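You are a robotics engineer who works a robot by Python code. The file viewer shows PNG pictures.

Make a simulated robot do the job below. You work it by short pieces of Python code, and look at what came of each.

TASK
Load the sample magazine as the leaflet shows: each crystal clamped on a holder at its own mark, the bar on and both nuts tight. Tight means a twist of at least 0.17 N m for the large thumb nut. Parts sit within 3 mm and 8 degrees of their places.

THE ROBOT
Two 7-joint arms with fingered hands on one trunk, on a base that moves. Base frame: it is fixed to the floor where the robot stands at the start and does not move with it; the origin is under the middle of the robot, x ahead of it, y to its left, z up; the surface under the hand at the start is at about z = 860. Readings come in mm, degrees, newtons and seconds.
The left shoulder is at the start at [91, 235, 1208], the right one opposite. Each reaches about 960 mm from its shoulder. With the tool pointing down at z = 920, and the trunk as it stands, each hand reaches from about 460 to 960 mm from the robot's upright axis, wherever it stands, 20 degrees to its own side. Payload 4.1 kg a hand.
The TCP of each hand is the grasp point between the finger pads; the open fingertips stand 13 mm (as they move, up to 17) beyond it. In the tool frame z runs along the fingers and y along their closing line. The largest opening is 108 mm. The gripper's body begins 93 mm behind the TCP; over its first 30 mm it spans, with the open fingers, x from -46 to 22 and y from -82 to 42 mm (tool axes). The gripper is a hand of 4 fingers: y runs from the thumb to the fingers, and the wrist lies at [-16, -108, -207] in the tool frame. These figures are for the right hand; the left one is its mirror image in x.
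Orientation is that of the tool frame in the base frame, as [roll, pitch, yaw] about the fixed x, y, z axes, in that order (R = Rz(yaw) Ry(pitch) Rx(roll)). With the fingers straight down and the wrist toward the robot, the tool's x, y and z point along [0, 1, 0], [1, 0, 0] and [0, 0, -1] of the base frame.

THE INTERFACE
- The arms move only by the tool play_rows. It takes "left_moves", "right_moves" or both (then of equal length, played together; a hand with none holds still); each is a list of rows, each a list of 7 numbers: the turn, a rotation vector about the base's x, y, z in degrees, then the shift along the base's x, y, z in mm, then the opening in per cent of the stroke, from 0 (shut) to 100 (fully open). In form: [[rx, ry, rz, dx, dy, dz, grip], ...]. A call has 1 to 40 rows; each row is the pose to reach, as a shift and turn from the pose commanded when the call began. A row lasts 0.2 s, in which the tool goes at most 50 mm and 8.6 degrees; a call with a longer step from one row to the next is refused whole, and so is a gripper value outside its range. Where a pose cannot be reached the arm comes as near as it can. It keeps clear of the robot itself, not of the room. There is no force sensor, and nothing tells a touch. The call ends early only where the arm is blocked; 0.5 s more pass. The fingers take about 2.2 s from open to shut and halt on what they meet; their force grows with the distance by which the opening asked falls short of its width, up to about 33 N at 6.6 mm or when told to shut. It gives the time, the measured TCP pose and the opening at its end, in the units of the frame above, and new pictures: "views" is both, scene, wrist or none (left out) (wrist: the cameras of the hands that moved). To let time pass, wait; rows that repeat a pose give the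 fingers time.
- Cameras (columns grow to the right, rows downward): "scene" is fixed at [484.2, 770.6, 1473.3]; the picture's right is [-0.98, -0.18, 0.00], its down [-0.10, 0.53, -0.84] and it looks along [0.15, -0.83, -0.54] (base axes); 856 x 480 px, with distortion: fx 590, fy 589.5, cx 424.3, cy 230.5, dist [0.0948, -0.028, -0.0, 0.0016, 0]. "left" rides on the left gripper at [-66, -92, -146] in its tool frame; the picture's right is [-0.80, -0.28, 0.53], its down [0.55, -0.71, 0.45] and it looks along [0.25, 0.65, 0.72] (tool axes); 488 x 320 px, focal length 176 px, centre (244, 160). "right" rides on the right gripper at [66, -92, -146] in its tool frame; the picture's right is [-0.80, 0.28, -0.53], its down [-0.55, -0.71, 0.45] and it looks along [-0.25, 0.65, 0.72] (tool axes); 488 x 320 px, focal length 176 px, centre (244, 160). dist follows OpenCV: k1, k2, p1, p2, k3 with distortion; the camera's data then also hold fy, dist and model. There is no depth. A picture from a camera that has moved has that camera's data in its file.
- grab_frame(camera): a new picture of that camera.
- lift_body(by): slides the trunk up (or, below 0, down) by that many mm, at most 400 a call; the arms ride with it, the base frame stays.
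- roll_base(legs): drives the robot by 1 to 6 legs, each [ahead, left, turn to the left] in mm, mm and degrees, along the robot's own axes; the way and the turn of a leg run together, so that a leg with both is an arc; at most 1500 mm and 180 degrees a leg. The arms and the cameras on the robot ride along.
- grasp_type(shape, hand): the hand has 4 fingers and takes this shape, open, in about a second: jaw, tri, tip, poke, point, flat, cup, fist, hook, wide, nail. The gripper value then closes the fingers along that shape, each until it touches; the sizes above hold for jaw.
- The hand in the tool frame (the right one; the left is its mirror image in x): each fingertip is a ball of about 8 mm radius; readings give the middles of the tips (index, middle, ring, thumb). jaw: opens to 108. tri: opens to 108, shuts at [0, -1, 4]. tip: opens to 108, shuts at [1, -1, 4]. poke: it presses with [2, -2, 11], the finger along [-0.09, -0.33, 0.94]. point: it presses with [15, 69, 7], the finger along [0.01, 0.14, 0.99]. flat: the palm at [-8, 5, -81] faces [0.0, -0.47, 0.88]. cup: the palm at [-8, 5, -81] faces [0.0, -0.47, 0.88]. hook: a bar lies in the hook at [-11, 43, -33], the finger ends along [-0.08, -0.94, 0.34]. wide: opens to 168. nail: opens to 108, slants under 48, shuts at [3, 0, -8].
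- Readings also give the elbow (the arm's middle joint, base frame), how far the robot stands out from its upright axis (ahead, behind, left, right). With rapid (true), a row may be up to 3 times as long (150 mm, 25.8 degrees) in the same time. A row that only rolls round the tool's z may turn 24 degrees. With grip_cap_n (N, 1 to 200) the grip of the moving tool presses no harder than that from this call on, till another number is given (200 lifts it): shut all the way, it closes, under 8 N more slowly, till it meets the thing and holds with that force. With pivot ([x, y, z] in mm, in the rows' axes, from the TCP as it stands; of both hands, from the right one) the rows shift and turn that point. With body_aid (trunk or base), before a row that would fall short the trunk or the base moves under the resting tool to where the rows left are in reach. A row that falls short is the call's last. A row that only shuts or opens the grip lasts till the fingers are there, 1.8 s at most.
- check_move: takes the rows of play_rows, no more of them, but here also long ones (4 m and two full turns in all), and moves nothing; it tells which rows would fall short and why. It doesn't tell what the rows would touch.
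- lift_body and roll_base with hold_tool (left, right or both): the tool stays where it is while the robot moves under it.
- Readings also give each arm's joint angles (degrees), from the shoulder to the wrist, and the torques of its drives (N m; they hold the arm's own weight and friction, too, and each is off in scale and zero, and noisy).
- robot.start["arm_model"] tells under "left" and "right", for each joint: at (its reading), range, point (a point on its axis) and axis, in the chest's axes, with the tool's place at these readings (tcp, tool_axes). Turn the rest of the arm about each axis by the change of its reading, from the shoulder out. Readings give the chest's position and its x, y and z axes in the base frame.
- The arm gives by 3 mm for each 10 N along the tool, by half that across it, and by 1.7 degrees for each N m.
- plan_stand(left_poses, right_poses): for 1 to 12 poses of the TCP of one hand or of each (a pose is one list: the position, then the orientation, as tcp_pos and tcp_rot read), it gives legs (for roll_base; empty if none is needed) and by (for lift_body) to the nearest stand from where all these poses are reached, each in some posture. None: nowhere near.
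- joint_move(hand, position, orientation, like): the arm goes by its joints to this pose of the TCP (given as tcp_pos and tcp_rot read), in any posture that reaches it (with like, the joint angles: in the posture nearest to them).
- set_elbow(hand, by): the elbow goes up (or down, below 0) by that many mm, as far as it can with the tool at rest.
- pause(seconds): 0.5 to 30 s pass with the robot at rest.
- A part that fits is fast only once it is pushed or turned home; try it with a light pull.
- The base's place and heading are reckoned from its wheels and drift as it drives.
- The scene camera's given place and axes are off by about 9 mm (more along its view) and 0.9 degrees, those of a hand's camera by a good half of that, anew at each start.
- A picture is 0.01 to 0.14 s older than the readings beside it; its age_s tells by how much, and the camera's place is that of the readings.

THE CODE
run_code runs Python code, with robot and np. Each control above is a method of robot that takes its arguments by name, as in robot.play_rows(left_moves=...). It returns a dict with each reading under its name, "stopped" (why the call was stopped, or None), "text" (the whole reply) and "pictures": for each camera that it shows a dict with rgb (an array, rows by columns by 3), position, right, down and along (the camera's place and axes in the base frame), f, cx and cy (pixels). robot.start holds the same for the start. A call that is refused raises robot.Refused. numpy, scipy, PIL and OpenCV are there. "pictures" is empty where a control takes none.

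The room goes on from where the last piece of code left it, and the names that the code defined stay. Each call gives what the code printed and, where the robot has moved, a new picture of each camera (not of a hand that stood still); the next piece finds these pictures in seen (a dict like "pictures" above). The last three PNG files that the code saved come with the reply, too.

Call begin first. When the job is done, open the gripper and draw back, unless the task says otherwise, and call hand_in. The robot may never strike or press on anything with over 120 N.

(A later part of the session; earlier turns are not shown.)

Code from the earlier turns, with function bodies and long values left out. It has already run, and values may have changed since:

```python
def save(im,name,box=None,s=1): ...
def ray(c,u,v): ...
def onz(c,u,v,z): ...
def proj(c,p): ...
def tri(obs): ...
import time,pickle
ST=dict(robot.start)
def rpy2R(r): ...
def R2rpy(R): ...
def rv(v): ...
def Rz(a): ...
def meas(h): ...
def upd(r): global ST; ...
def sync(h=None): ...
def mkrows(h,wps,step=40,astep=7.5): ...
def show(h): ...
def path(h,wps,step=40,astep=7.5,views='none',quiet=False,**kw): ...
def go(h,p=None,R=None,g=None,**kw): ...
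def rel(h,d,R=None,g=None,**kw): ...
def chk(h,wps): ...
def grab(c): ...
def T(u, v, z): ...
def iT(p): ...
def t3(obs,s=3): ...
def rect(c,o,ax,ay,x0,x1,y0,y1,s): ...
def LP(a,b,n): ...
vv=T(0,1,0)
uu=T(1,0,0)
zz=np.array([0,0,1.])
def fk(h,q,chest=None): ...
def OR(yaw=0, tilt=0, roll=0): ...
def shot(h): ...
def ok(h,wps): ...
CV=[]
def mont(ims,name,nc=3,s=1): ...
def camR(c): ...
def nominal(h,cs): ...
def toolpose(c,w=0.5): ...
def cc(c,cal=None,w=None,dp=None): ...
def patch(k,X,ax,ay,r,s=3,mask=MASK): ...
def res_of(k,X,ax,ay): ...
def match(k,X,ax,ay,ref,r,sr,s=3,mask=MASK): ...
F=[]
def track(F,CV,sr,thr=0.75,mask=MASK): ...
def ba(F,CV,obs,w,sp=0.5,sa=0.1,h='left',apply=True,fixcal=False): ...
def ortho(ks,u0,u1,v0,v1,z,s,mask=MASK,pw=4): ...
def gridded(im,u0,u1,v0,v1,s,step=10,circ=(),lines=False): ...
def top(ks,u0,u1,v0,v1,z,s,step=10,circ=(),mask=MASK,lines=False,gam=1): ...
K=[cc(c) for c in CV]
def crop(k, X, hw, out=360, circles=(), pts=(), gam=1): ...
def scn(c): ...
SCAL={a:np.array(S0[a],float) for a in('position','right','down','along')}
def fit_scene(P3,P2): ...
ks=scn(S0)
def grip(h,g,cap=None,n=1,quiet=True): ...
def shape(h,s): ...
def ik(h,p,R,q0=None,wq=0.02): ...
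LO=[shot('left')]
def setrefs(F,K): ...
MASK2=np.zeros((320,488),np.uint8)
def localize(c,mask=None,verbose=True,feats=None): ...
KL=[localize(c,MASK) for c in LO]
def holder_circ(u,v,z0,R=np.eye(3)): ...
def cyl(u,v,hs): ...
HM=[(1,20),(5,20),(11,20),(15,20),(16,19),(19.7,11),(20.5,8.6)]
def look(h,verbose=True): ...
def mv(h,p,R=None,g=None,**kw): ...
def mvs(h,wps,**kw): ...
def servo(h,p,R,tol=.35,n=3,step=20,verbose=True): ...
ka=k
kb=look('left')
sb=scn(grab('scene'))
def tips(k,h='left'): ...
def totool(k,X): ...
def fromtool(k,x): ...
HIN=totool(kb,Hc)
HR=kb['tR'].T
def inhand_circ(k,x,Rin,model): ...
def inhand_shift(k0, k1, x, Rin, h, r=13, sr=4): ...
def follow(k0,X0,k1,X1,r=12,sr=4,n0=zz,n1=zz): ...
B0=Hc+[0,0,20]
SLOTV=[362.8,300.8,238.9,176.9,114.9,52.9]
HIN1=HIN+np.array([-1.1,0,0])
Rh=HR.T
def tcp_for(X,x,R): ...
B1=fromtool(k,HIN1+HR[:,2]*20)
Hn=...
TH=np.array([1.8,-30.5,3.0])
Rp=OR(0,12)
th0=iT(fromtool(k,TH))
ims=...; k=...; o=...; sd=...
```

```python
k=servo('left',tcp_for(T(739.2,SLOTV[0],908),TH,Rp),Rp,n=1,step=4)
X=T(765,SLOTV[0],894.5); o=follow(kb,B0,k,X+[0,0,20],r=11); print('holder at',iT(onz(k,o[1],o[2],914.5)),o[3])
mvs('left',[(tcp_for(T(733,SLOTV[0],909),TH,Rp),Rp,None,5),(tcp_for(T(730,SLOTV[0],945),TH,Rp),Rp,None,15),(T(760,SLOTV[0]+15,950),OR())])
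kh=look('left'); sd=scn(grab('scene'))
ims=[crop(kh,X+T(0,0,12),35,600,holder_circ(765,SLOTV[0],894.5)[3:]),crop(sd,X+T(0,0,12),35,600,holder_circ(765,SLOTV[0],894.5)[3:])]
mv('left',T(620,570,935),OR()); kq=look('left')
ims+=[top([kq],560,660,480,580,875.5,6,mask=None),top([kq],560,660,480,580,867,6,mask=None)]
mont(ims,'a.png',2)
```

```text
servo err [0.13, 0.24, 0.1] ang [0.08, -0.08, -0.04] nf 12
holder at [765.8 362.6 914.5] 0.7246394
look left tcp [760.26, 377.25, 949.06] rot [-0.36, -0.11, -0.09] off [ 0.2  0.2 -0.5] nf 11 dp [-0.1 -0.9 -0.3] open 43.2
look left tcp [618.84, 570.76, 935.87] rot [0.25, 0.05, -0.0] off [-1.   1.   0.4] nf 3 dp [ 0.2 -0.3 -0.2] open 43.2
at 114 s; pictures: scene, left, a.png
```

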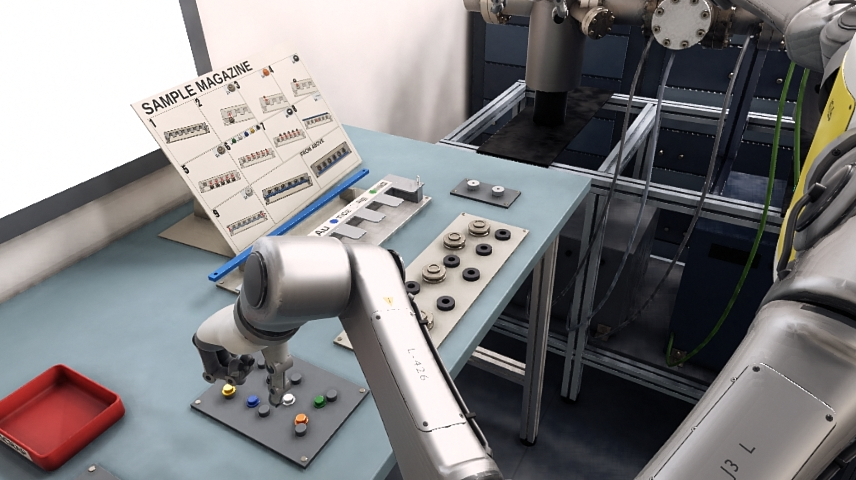

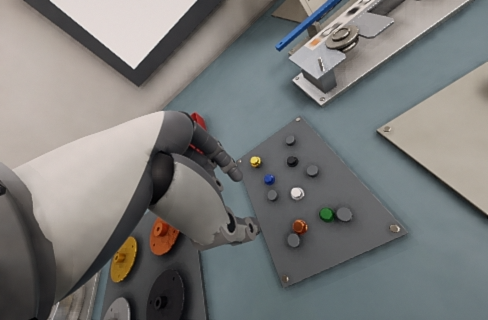

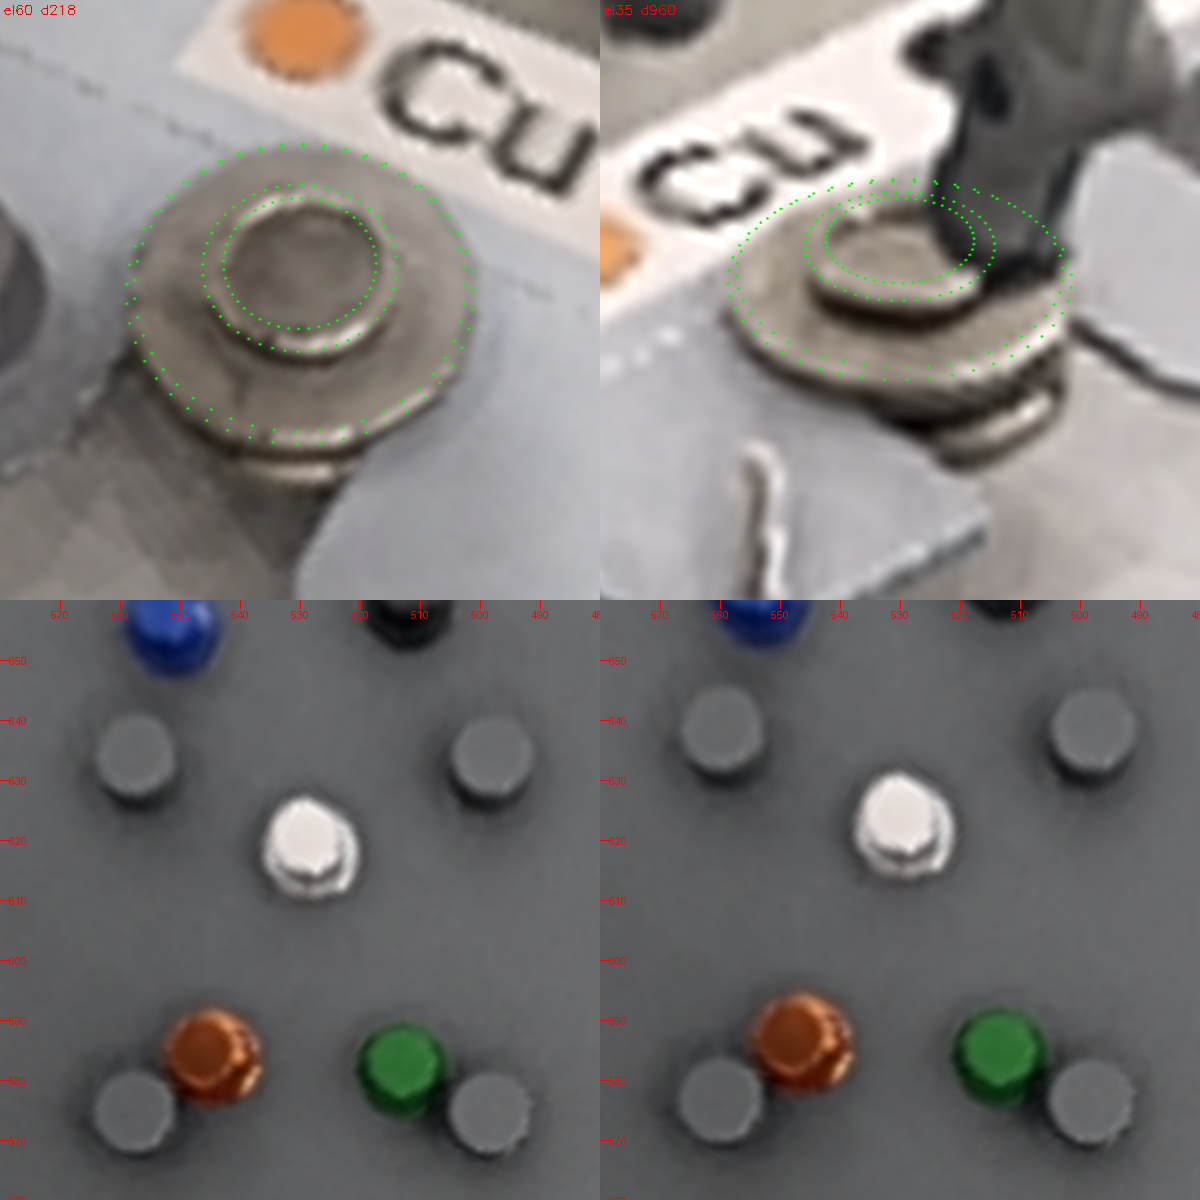

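```python
KC=[K[12],K[13],K[14],K[15],kq]
grip('left',23)
for u,v,z,y in [(600,575,925,35),(640,590,925,-30),(584,546,905,35)]:
    if ok('left',[(T(u,v,z),OR(y))]):
        mv('left',T(u,v,z),OR(y)); KC.append(look('left')); print(ST['left_joint angles'])
def multi(X,ks_,r,sr=3,thr=.7,mask=MASK2,it=2):
    for i in range(it):
        sc=[(res_of(k,X,-vv,uu) if patch(k,X,-vv,uu,r+sr,1,mask) is not None else 0) for k in ks_]
        ref=patch(ks_[int(np.argmax(sc))],X,-vv,uu,r,mask=mask); o=[]
        for k,s_ in zip(ks_,sc):
            if s_>0:
                m=match(k,X,-vv,uu,ref,r,sr,mask=mask)
                if m and m[1]>thr: o.append((k,m[0][0],m[0][1]))
        if len(o)<2: return X,0,0
        X,e=tri(o)
    return X,len(o),np.abs(e).max()
for n,(u,v,z,r) in dict(c1=(541,463,867,8),c2=(541,591,867,8),c3=(728,463,867,8),peg1=(634,498,875,9),peg2=(574.5,498,875,9),peg3=(634,558,875,9),t1=(635,405,866.5,7),t2=(502,405,866.5,7)).items():
    X,n_,e=multi(T(u,v,z),KC+K[9:12],r); print(n,iT(X),n_,e)
cm=lambda u,v,z0=866.8: cyl(u,v,[(z0,8),(z0+2,8),(z0+8,6)])
ims=[crop(k,T(584,546,871),16,360,cm(584.3,545.8)) for k in (KC[2],KC[4],KC[5],KC[6],KC[7],KC[1],ks,KL[3])]
mont(ims,'a.png',4)
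```

```text
look left tcp [599.92, 574.33, 924.92] rot [0.09, -0.27, 35.04] off [-1.1  0.3  0.3] nf 0 dp [0. 0. 0.] open 23.8
[21.2, 55.7, -17.4, 118.6, 27.9, -97.4, 68.1]
look left tcp [639.87, 591.3, 925.05] rot [-0.44, 0.25, -29.96] off [-1.2  1.6  0.3] nf 1 dp [0. 0. 0.] open 23.8
[25.0, 65.7, -13.6, 100.4, 75.8, -67.9, -6.9]
look left tcp [583.24, 543.41, 905.63] rot [-0.04, -0.31, 35.23] off [-2. -1.  1.] nf 0 dp [0. 0. 0.] open 23.8
[19.5, 53.2, -20.2, 122.2, 24.2, -99.4, 71.5]
c1 [541.2 463.5 864.5] 2 0.3
c2 [541.7 590.3 867.3] 3 0.7
c3 [728.5 462.  867.4] 6 0.7
peg1 [633.3 498.8 874. ] 7 0.9
peg2 [574.6 497.9 873.7] 5 0.6
peg3 [634.1 558.7 874.4] 6 0.7
t1 [635.8 404.2 866.7] 9 0.8
t2 [502.  405.  866.5] 0 0
at 121 s; pictures: scene, left, a.png
```

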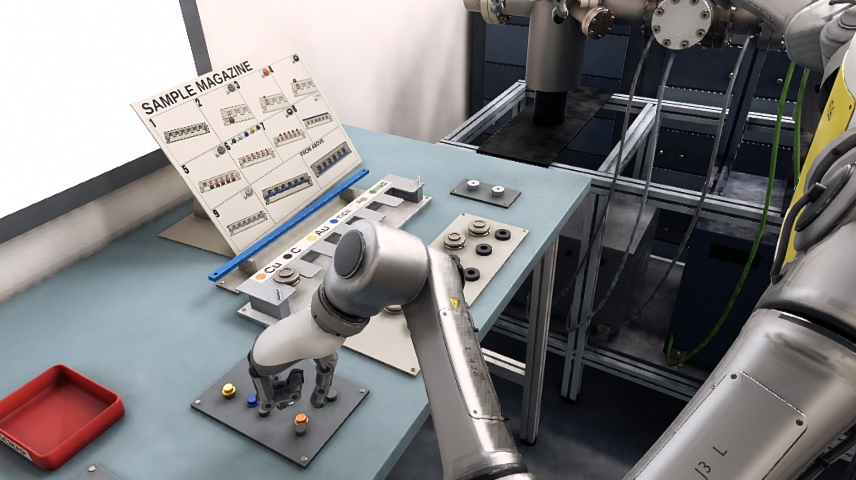

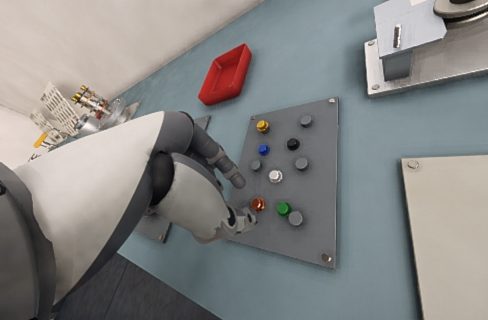

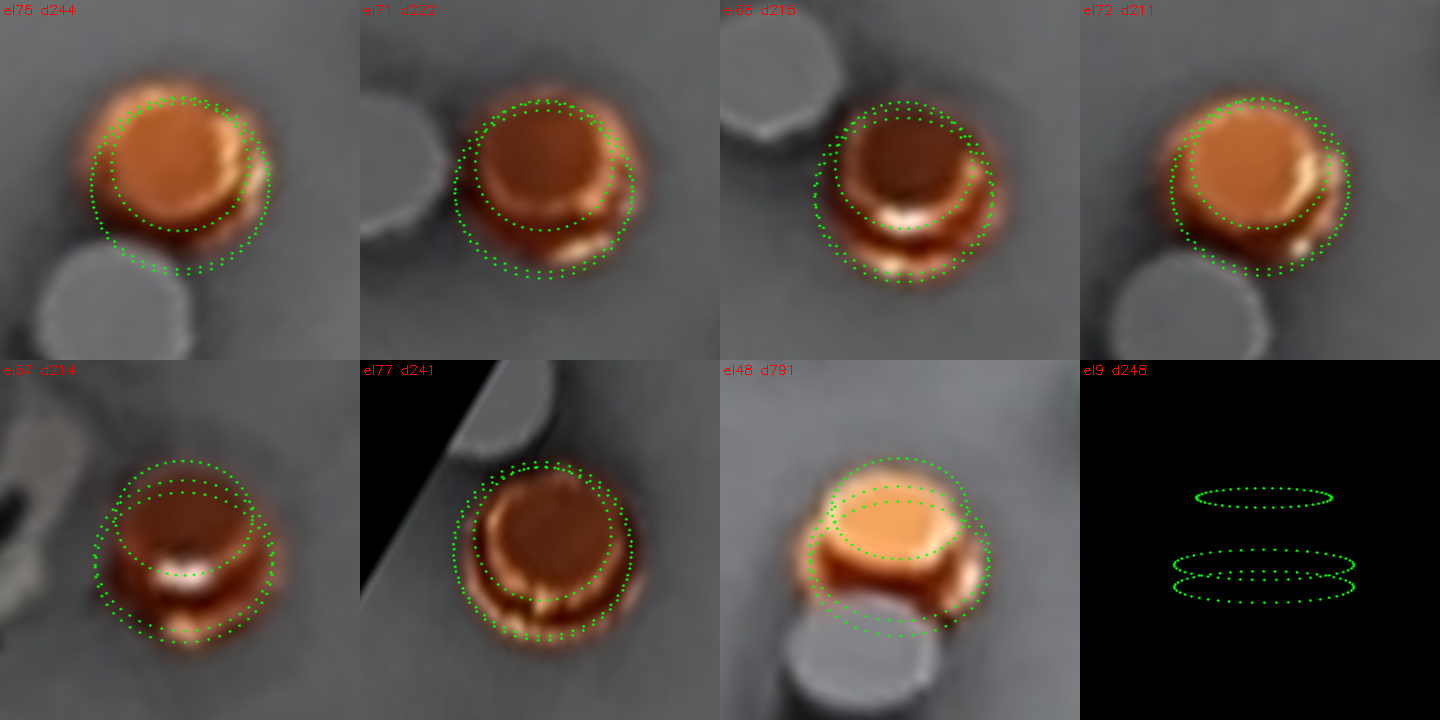

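```python
for (u,v,z,r) in [(541.7,590.3,866.6,7),(728.5,462,866.6,7),(541.2,462.5,866.6,7),(633.3,498.8,874.2,8.5),(634.1,558.7,874.2,8.5),(694,498.7,874.2,8.5),(635.8,404.2,866.6,7),(502,405,866.6,7),(635.5,10,866.6,7),(730,422.5,904.5,6),(731,331.8,904.5,8),(779.8,316,904.5,6),(788,394,904.7,6),(815,422.5,904.5,6)]:
    if (u,v) in[(731,331.8),(779.8,316),(730,422.5),(815,422.5)]: continue
    F.append(dict(X=T(u,v,z),ax=-vv,ay=uu,r=r))
ALL=CV+[k['raw'] for k in KC[4:]]+[kh['raw'],ka['raw']]+LO[:2]
for c in ALL: c.setdefault('dp',np.zeros(6))
t0=time.time(); obs=track(F,ALL,3,thr=.82,mask=MASK2); s=ba(F,ALL,obs,.5,sp=.35,sa=.05); print(time.time()-t0)
K=[cc(c) for c in ALL]; setrefs(F,K)
for i,f in enumerate(F):
    if i>=42 or i in(0,5): print(i,iT(f['X']),sum(o[0]==i for o in obs))
kk=look('left')
ims=[crop(k,T(584,546,871),16,360,cm(584.8,545.5,866.6)) for k in (K[14],K[16],K[17],K[18],kk,K[13])]
mont(ims,'a.png',3)
```

```text
w 0.5 n 295 cost 55 med px 0.06 cal [-2.19, 0.43, 0.28, -0.3, 0.1, 0.79, -0.05] sd [0.34, 0.43, 0.42, 0.05, 0.05, 0.03, 0.28] dp [0.32, 0.26, 0.27, 0.02, 0.02, 0.03]
4.155400037765503
0 [801.7 379.4 904.8] 6
5 [801.8  70.  905.2] 7
42 [541.7 590.3 866.6] 0
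43 [728.5 462.  866.6] 0
44 [541.2 462.5 866.6] 0
45 [632.9 499.  874.5] 6
46 [634.  558.5 874.7] 4
47 [694.1 497.7 874.6] 5
48 [636.2 403.6 867. ] 11
49 [502.  405.  866.6] 0
50 [635.5   9.7 867.2] 4
51 [787.9 393.8 904.9] 7
look left tcp [583.38, 543.87, 905.74] rot [-0.05, -0.32, 35.31] off [-1.8 -0.5  1.1] nf 3 dp [0.1 0.5 0.1] open 23.8
at 121 s; pictures: a.png
```

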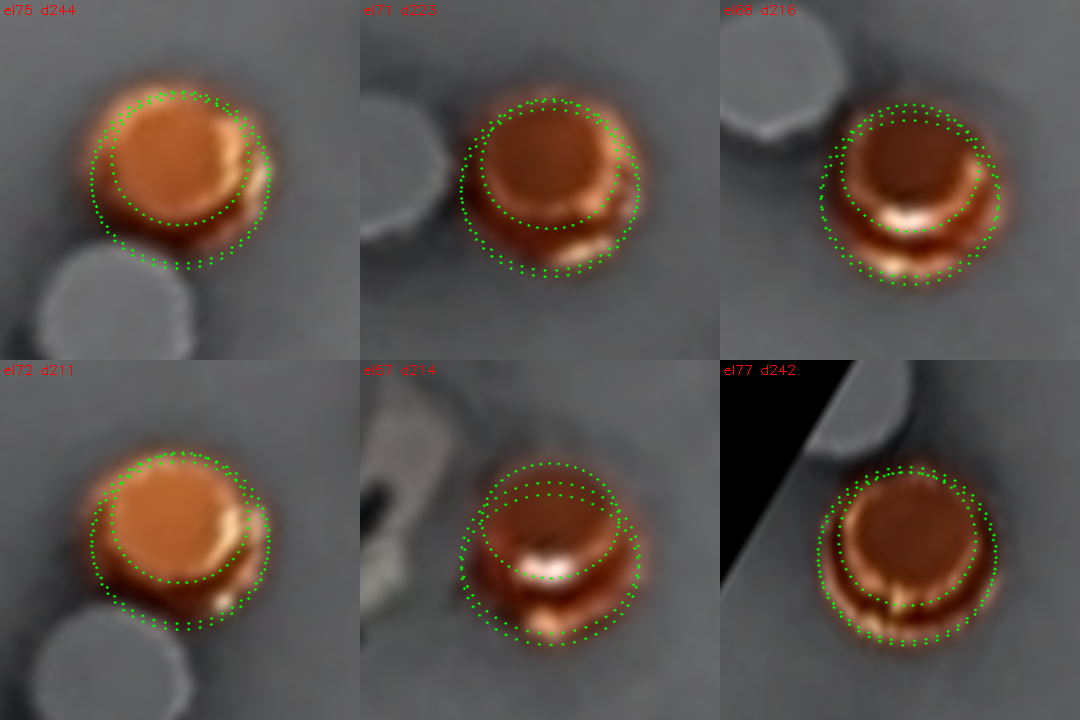

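```python
F=[f for i,f in enumerate(F) if sum(o[0]==i for o in obs)>=3]
ZP=867.0; ZC=904.8
CM=[(0,8),(2,8),(7,6),(8,5)]
PINC=np.array([0,-.8,0])
Cc=T(584.8,545.7,ZP); Rg=OR(35)
k=servo('left',Cc+[0,0,22]-Rg@PINC,Rg,step=8,n=2,tol=.5)
k=servo('left',Cc+[0,0,11]-Rg@PINC,Rg,step=4,n=2,tol=.5)
ka=k; sa=scn(grab('scene')); print([iT(t) for t in tips(ka)])
grip('left',0,cap=5,n=2,quiet=False)
kb=look('left'); sb=scn(grab('scene'))
print([iT(t) for t in tips(kb)])
hc=[(Cc+[0,0,h],r) for h,r in CM]
mont([crop(ka,Cc+[0,0,5],25,600,hc),crop(kb,Cc+[0,0,5],25,600,hc),crop(sa,Cc+[0,0,8],30,600),crop(sb,Cc+[0,0,8],30,600,pts=tips(kb))],'a.png',2)
```

```text
servo err [-0.64, 0.54, 0.99] ang [0.0, -0.08, -0.34] nf 2
 servo err [0.52, 0.88, -0.66] ang [0.02, 0.12, 0.16] nf 2
 servo err [0.99, -2.23, 1.66] ang [0.08, -0.32, 0.09] nf 1
 servo err [-0.91, -0.43, 1.85] ang [-0.14, 0.03, 0.19] nf 2
[array([601. , 556.9, 875.8]), array([576.3, 551.6, 930.2]), array([562.6, 563.8, 939.4]), array([566.9, 534.3, 876.9])]
grip 0 18.4 [[-1.1, 12.4, 3.1], [8.9, -4.0, -60.1], [26.8, -6.2, -67.2], [0.3, -13.3, 2.5]]
look left tcp [586.18, 547.19, 877.78] rot [-0.12, 0.22, 34.68] off [-0.2 -0.3  2.9] nf 1 dp [0. 0. 0.] open 18.4
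[array([597. , 553.3, 874.6]), array([578. , 552.4, 937.9]), array([566. , 565.9, 945. ]), array([575.1, 539.9, 875.3])]
at 125 s; pictures: scene, left, a.png
```

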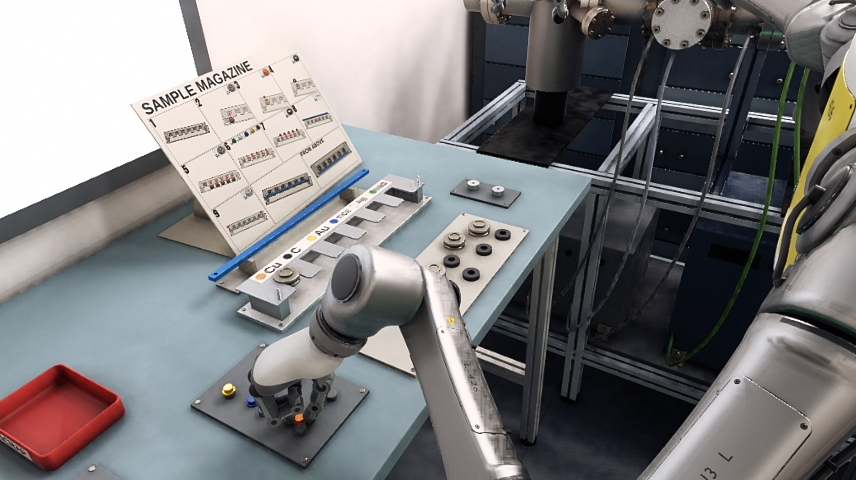

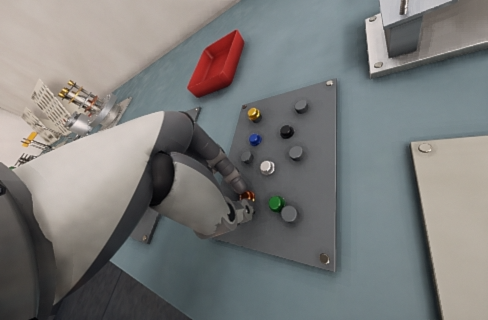

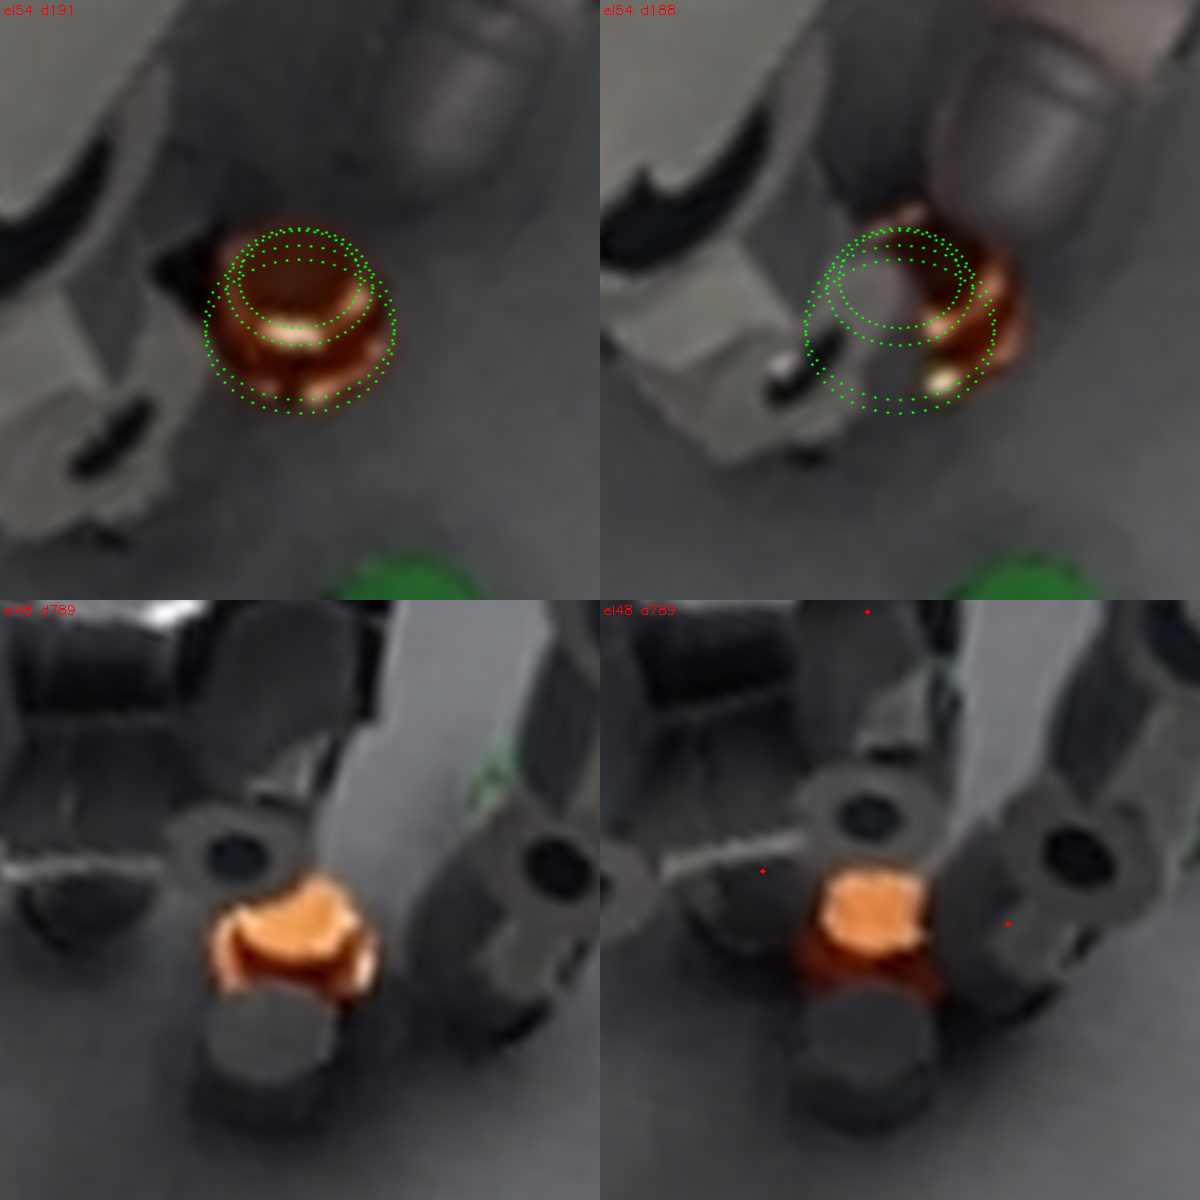

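```python
rel('left',[0,0,6],step=2)
k1=look('left'); s1=scn(grab('scene')); print(ST['left_fingertips'])
rel('left',[0,0,24],step=6)
kc=look('left'); sc_=scn(grab('scene')); print(ST['left_fingertips'])
CIN=np.array([0,-.5,11.])
ims=[crop(k,fromtool(kk_,[0,0,6]),22,480,[(fromtool(kk_,CIN)+[0,0,h],r) for h,r in CM] if i>3 else []) for i,(k,kk_) in enumerate([(k1,k1),(s1,k1),(kc,kc),(sc_,kc),(kc,kc),(sc_,kc)])]
mont(ims[0::2]+ims[1::2],'a.png',3)
```

```text
left t=126 pos [736.6 314.6 882. ] rpy [-179.6   -0.1  104.6] err [-1.7  0.7  1.1] aerr [-0.1 -0.  -0.3] open 13.7 stopped None
look left tcp [583.76, 546.47, 883.29] rot [-0.1, 0.47, 34.76] off [-2.6 -1.   2.4] nf 2 dp [-0.7  0.2  0.4] open 13.7
[[-1.6, 8.6, 3.3], [9.1, -2.6, -62.1], [27.1, -5.8, -70.1], [-1.5, -8.9, 1.1]]
left t=127 pos [737.5 313.8 907. ] rpy [-179.6   -0.1  104.6] err [-0.8 -0.1  2.1] aerr [-0.1 -0.  -0.3] open 0.1 stopped None
look left tcp [584.99, 546.94, 906.35] rot [-0.0, 0.45, 34.66] off [-1.4 -0.5  1.4] nf 3 dp [-0.5 -0.4 -0.5] open 0.1
[[-2.1, 7.2, 4.9], [9.7, -4.2, -50.4], [27.3, -8.0, -60.4], [-1.0, -7.0, 3.0]]
at 127 s; pictures: scene, left, a.png
```

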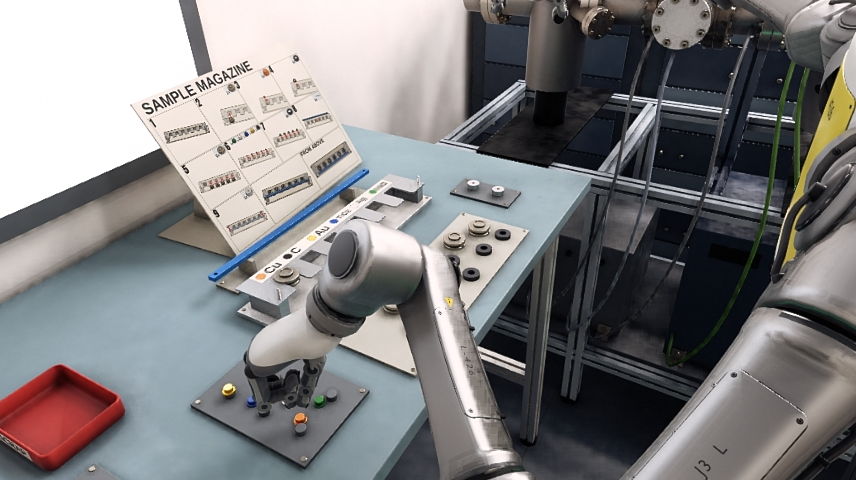

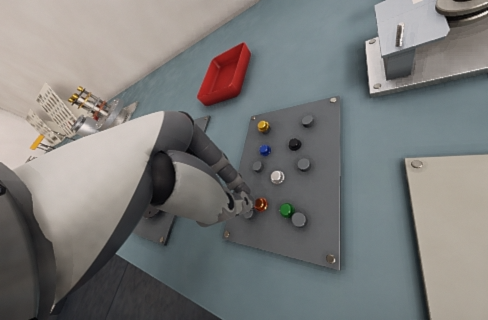

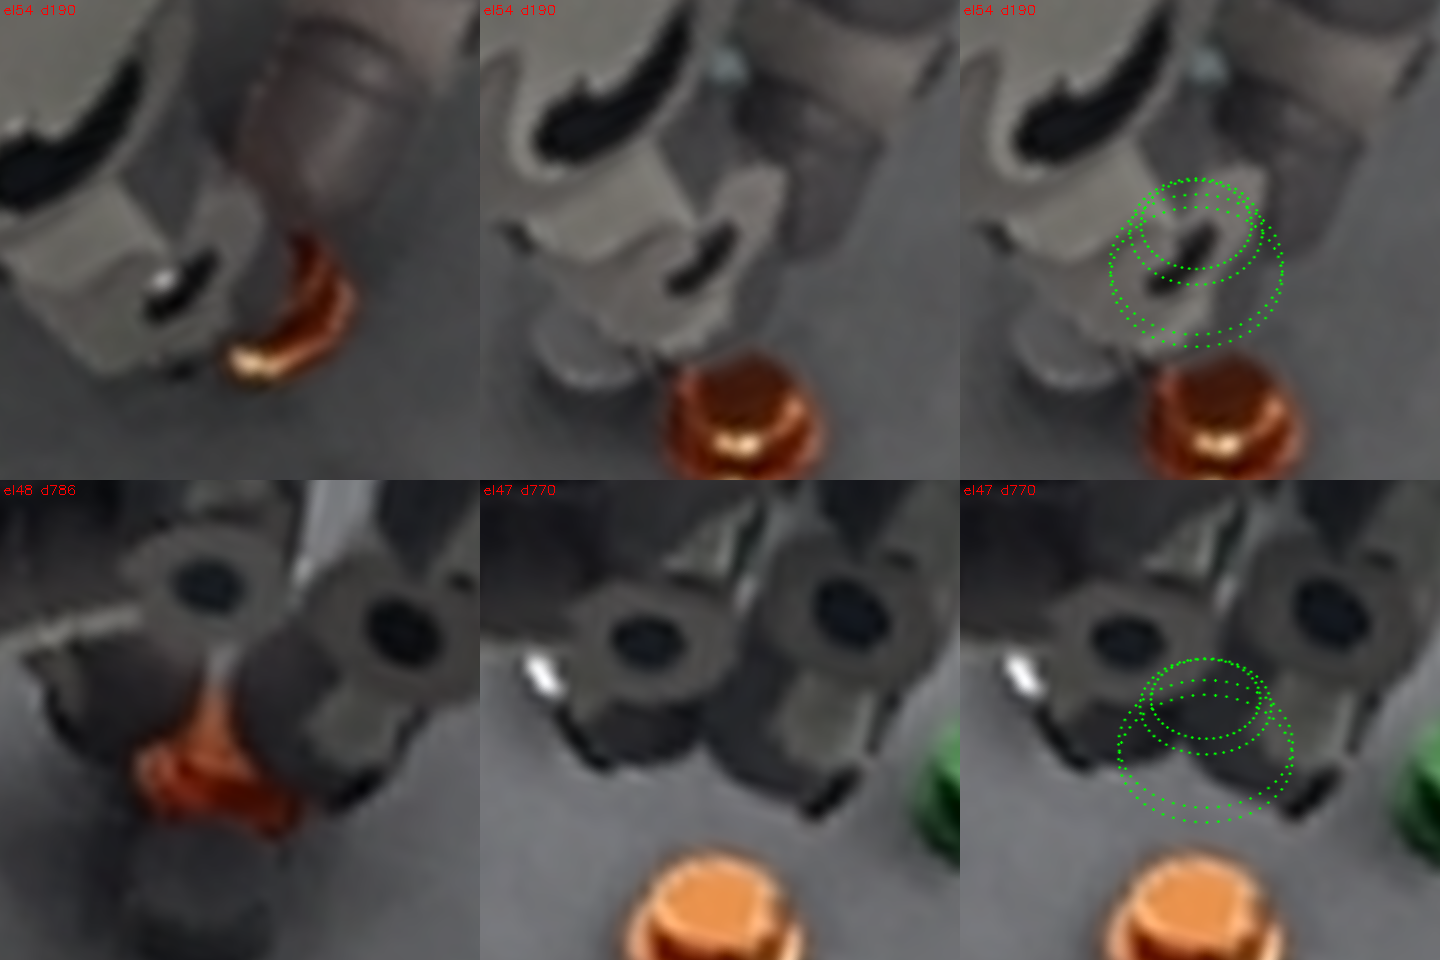

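```python
mv('left',T(590,560,1000),OR(35))
cp=SCAL['position']; Pv=T(560,700,1215); xa=(cp-Pv)/np.linalg.norm(cp-Pv); ya=np.cross(xa,zz); ya/=np.linalg.norm(ya); Rshow=np.array([xa,ya,np.cross(xa,ya)]).T
print(iT(xa),iT(ya),np.linalg.norm(cp-Pv),proj(ks,Pv)); print(ik('left',Pv,Rshow))
if ok('left',[(Pv,Rshow)]):
    mv('left',Pv,Rshow); ims=[]
    def side(hw=30,out=480,ctr=(0,0,-5)):
        k=look('left',False); s=scn(grab('scene')); return crop(s,fromtool(k,np.array(ctr,float)),hw,out,pts=[k['tp']]+[tips(k)[i] for i in(0,3)]+[fromtool(k,[0,0,10])],gam=.6)
    grip('left',12,cap=5,n=2,quiet=False); ims.append(side())
    shape('left','nail')
    for g in (35,25,15,8,0):
        grip('left',g,n=2,quiet=False); ims.append(side())
    mont(ims,'a.png',3)
```

```text
[-0.8  0.4  0.5] [0.5 0.9 0. ] 486.17196700255545 [120.7 263. ]
(array([ 108.3,   83.4, -100.5,   97.6,   74.1, -114. ,   76.4]), np.float64(0.038621745173333416))
grip 12 13.2 [[-0.6, 14.3, 4.3], [9.0, -4.6, -50.6], [27.0, -7.4, -60.5], [-0.1, -15.5, 2.5]]
grip 35 38.3 [[-1.0, 26.8, -8.3], [9.0, -4.6, -50.6], [27.0, -8.6, -58.9], [1.0, -28.5, -8.5]]
grip 25 28.1 [[-2.2, 21.3, -7.2], [9.0, -4.6, -50.6], [27.4, -8.4, -59.7], [-0.5, -21.2, -9.5]]
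grip 15 15.6 [[-2.6, 15.1, -7.6], [9.3, -3.8, -52.8], [27.6, -8.1, -60.6], [-1.1, -14.7, -8.5]]
grip 8 8.7 [[-3.0, 12.1, -6.9], [9.3, -3.4, -51.7], [27.2, -8.1, -58.7], [-1.3, -12.9, -8.8]]
grip 0 0.0 [[-2.2, 6.3, -8.5], [9.2, -3.7, -55.8], [26.7, -6.7, -63.8], [-3.8, -5.7, -8.7]]
at 141 s; pictures: scene, left, a.png
```

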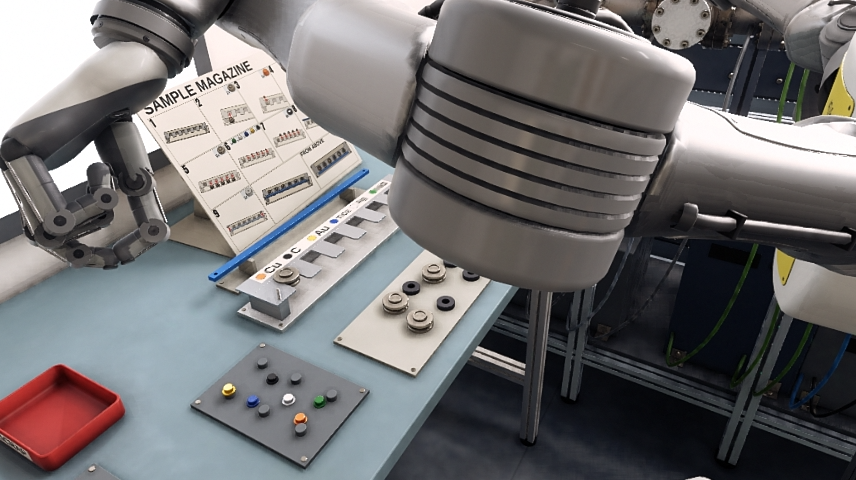

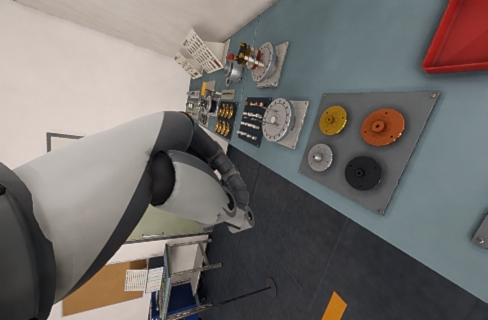

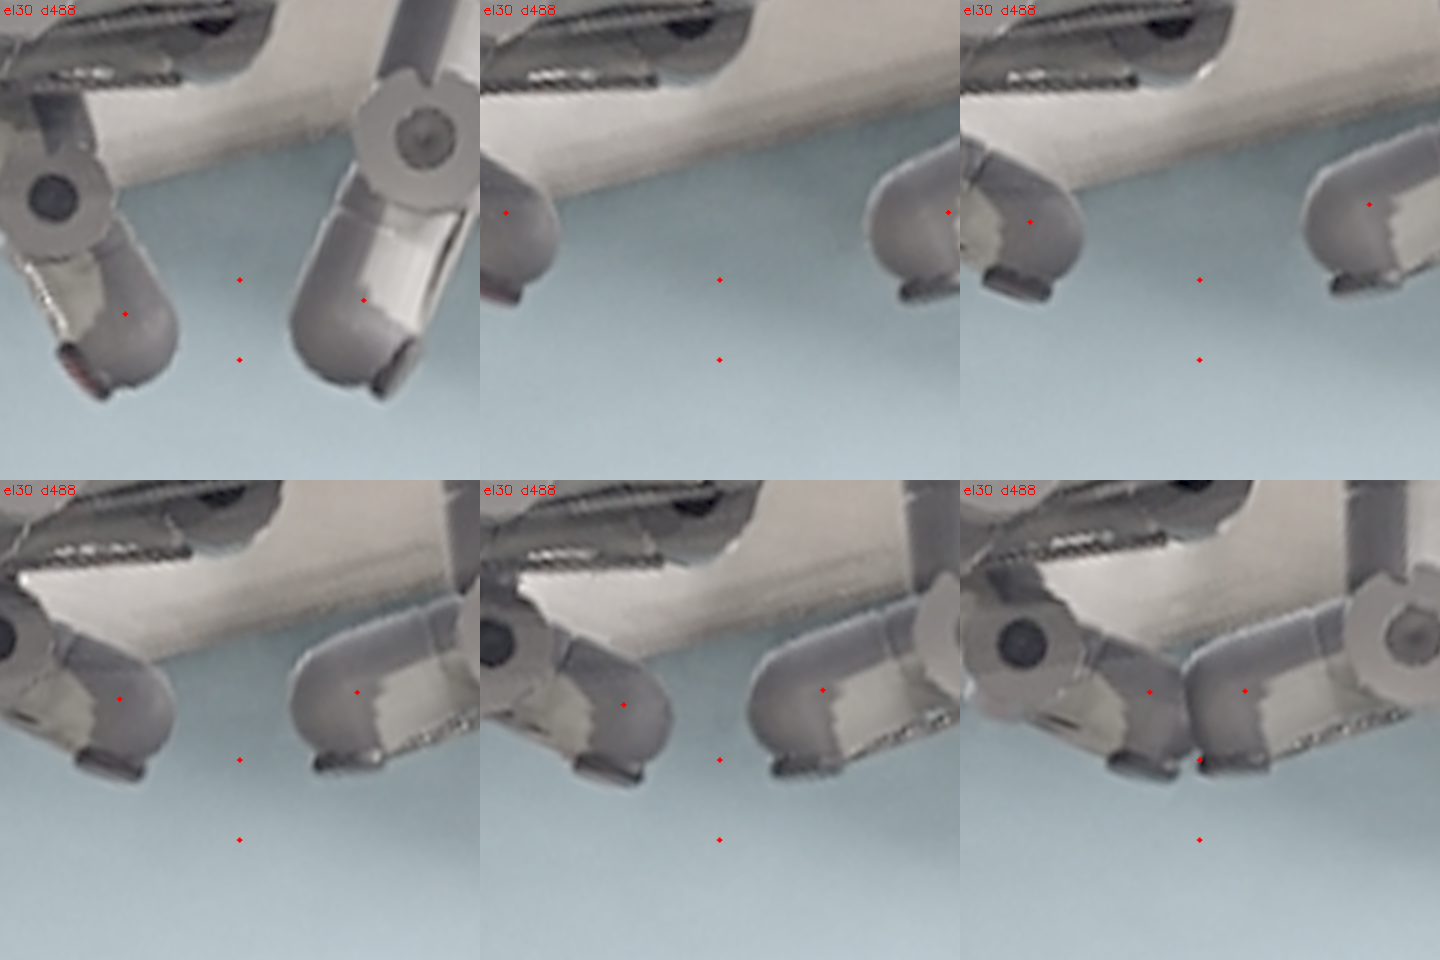

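```python
grip('left',25,n=1)
mv('left',T(590,560,1000),OR(35)); print(ST['left_joint angles'],iT(ST['left_elbow']))
mv('left',T(587,560,930),OR(35)); k=look('left')
mv('left',T(585,547,900),OR(35),step=15); k2=look('left'); print(ST['left_joint angles'],iT(ST['left_elbow']),ST['left_fingertips'])
mont([top([kx],565,605,525,565,ZP+1,15,step=5,circ=[(585.5,546,8)],mask=None) for kx in (k,k2)]+[top([kx],565,605,525,565,ZP+7.5,15,step=5,circ=[(585.5,546,6)],mask=None) for kx in (k,k2)],'a.png',2)
```

```text
[85.4, 91.9, -99.5, 127.7, 51.3, -68.6, 101.9] [ 222.2  708.3 1302.1]
look left tcp [586.5, 561.97, 930.38] rot [-0.35, 0.2, 35.03] off [-0.2  0.5  1.4] nf 5 dp [-0.2  0.  -1. ] open 27.2
look left tcp [584.11, 546.99, 899.44] rot [0.3, -0.11, 35.21] off [-1.1  0.5  0.8] nf 2 dp [-0.6  0.5  0.1] open 27.2
[74.7, 84.9, -103.5, 125.2, 36.3, -65.6, 113.7] [ 258.3  704.6 1260.1] [[-1.2, 20.9, -7.0], [9.9, -4.5, -50.6], [27.0, -8.4, -59.9], [0.7, -22.0, -8.8]]
at 146 s; pictures: scene, left, a.png
```

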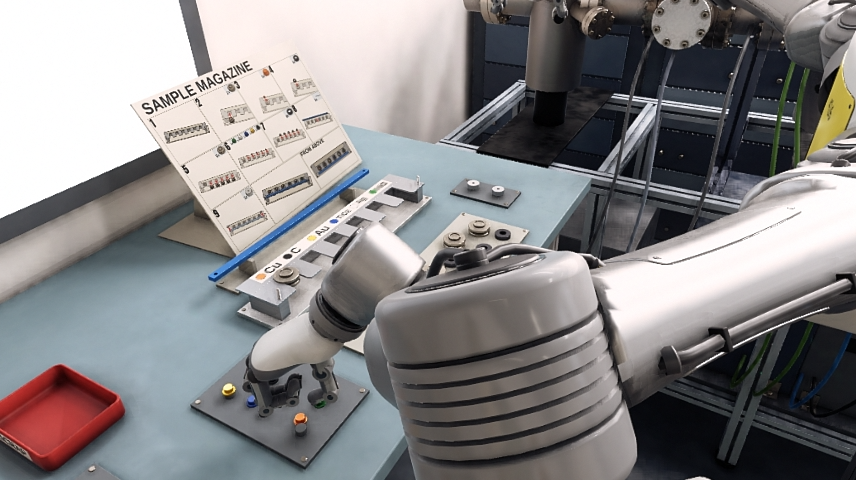

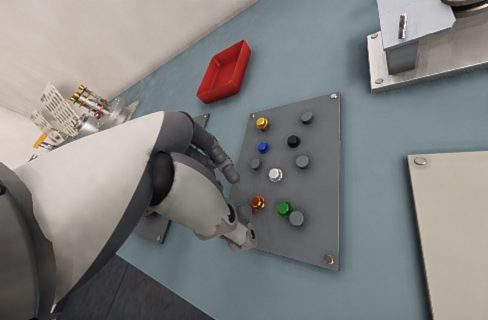

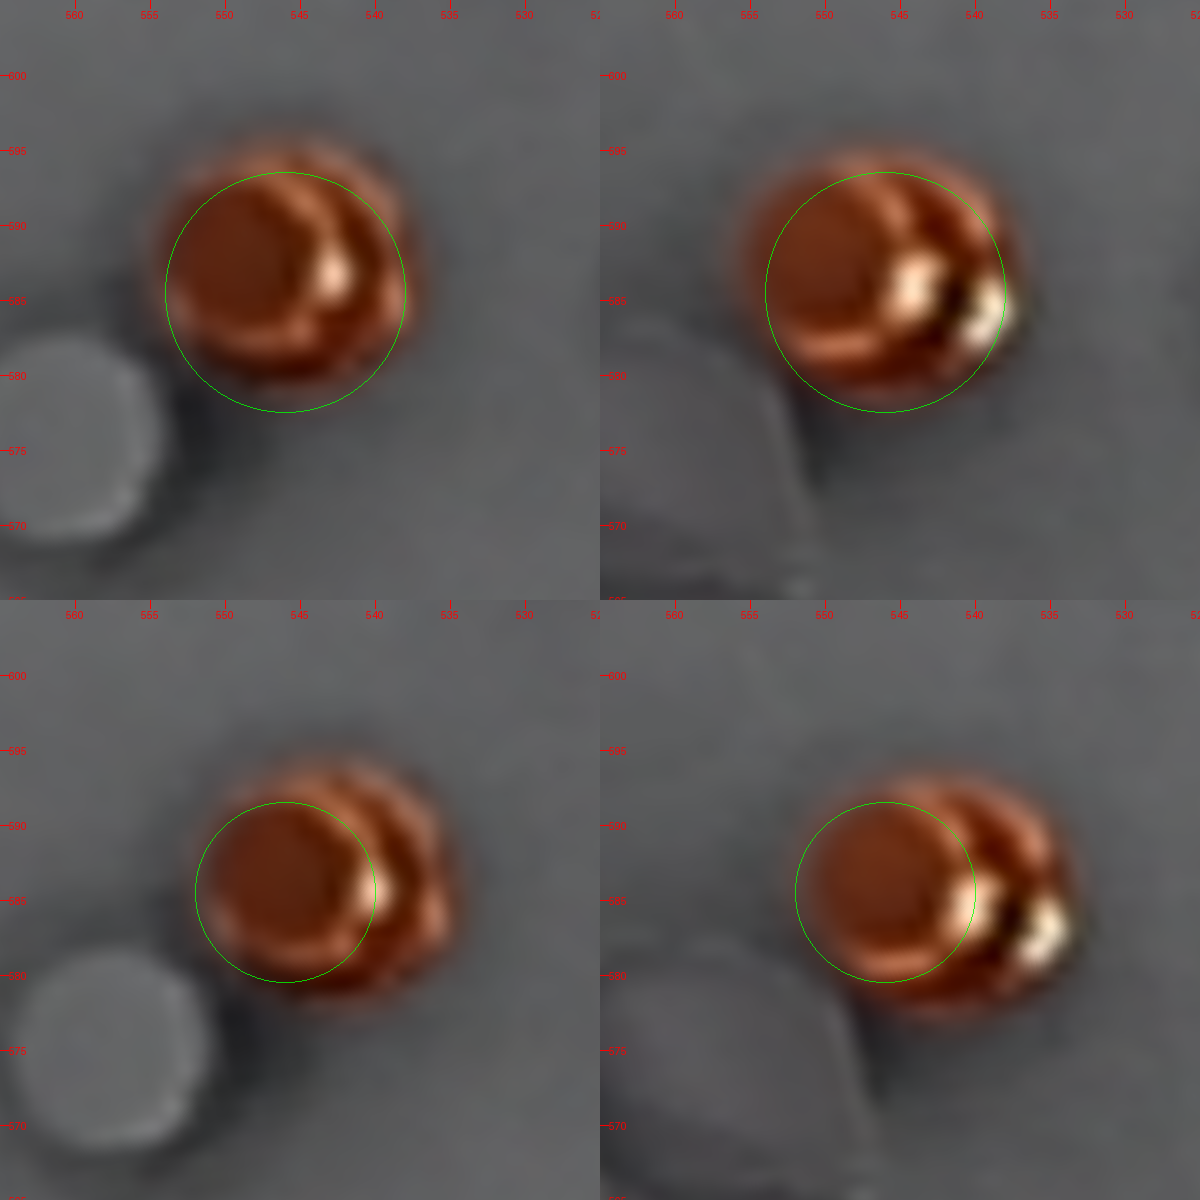

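```python
r=upd(robot.set_elbow(hand='left',by=-200)); print(r['stopped'],ST['left_joint angles'],iT(ST['left_elbow']),ST['left_tcp_pos'])
k=look('left')
PINN=np.array([-2,0,0.]); Cc=T(586.3,545.3,ZP)
k=servo('left',Cc+[0,0,12]-Rg@PINN,Rg,step=8,n=2,tol=.6)
k=servo('left',Cc+[0,0,0.3]-Rg@PINN,Rg,step=4,n=1,tol=.5)
ka=k; sa=scn(grab('scene')); print([iT(t) for t in tips(ka)])
hc=[(Cc+[0,0,h],r) for h,r in CM]
mont([crop(ka,Cc+[0,0,5],25,600,hc),crop(sa,Cc+[0,0,8],30,600)],'a.png',2)
```

```text
None [24.9, 67.1, -34.6, 123.0, 31.6, -90.0, 84.9] [ 210.7  702.  1065. ] [737.1, 314.1, 899.7]
look left tcp [584.07, 547.13, 899.19] rot [0.16, -0.04, 35.19] off [-1.1  0.6  0.5] nf 2 dp [-0.7 -0.1  0.3] open 27.2
 servo err [0.56, -1.15, 0.26] ang [0.29, -0.17, 0.03] nf 1
 servo err [0.24, -0.65, -0.41] ang [-0.2, -0.14, -0.37] nf 1
 servo err [-1.25, 0.69, 1.13] ang [-0.24, 0.03, 0.23] nf 1
[array([601.7, 558.7, 875.4]), array([574.5, 553.3, 919. ]), array([561.4, 565.1, 928.2]), array([565.5, 535.5, 877.3])]
at 150 s; pictures: scene, left, a.png
```

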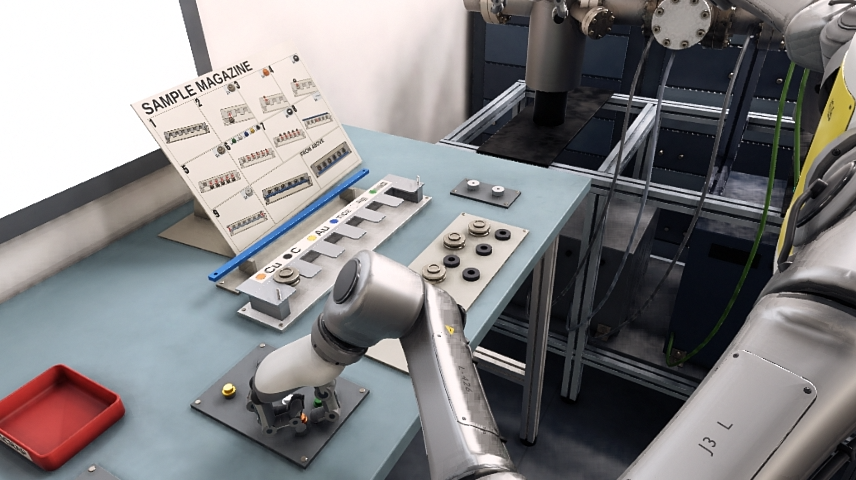

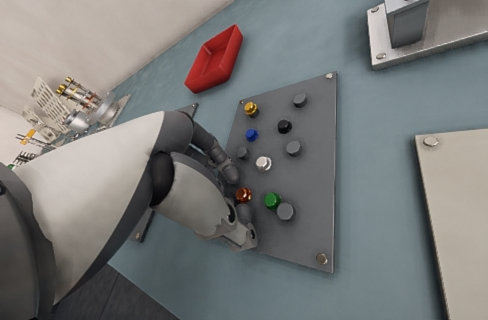

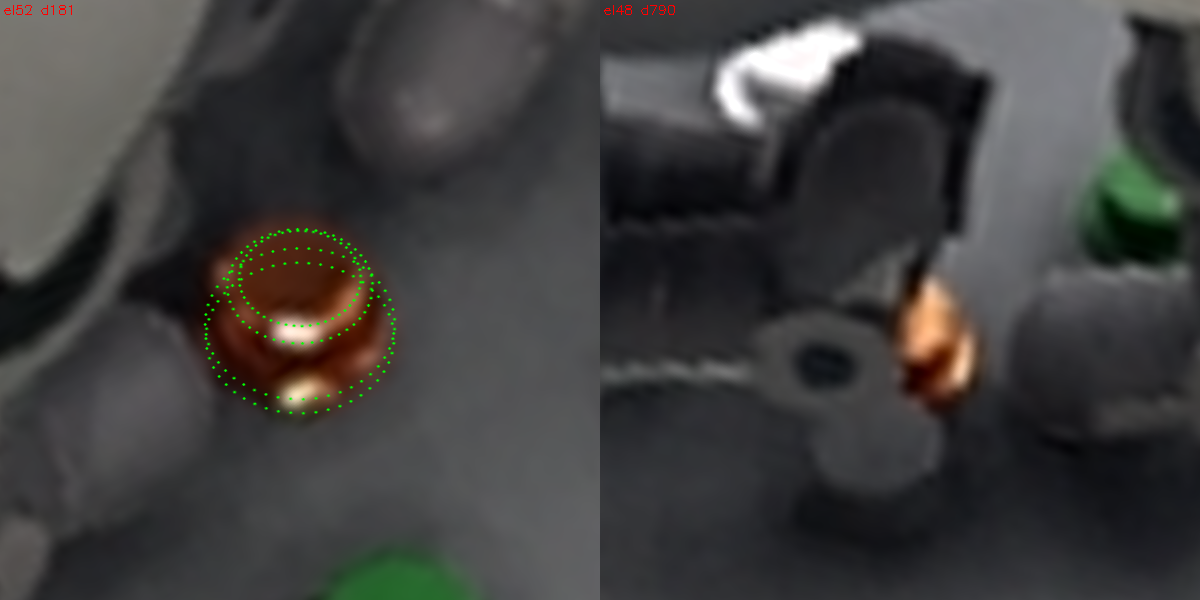

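```python
rel('left',Rg@np.array([-1.2,.4,0]),quiet=True); ka=look('left')
grip('left',0,cap=5,n=2,quiet=False)
kb=look('left'); sb=scn(grab('scene'))
rel('left',[0,0,24],step=8)
kc=look('left'); sc_=scn(grab('scene')); print(ST['left_fingertips'])
CIN=totool(kb,Cc); print(CIN)
ims=[crop(k,fromtool(kk_,[-2,0,-3]),20,480,[(fromtool(kk_,CIN)+[0,0,h],r) for h,r in CM] if i>3 else []) for i,(k,kk_) in enumerate([(kb,kb),(sb,kb),(kc,kc),(sc_,kc),(kc,kc),(sc_,kc)])]
mont(ims[0::2]+ims[1::2],'a.png',3)
```

```text
look left tcp [586.72, 547.95, 867.89] rot [-0.16, -0.02, 34.94] off [0.3 0.6 1. ] nf 1 dp [0. 0. 0.] open 27.2
grip 0 8.9 [[-3.1, 12.7, -7.7], [10.0, -3.9, -58.8], [27.1, -7.0, -66.4], [-0.9, -12.9, -8.4]]
look left tcp [586.71, 547.57, 868.09] rot [-0.17, -0.02, 34.94] off [0.3 0.2 1.2] nf 1 dp [0. 0. 0.] open 8.9
left t=154 pos [739.8 313.2 892.4] rpy [-180.     0.2  104.9] err [ 1.5 -0.6  1.5] aerr [-0.1 -0.4 -0.3] open 8.9 stopped None
look left tcp [586.41, 547.44, 892.44] rot [-0.2, -0.08, 35.06] off [-0.   0.1  1.5] nf 2 dp [-1.2  0.5 -0.1] open 8.9
[[-3.1, 12.7, -7.7], [10.6, -2.5, -60.8], [27.0, -5.7, -69.2], [-0.9, -12.9, -8.4]]
[-1.6 -1.6  1.1]
at 154 s; pictures: scene, left, a.png
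```

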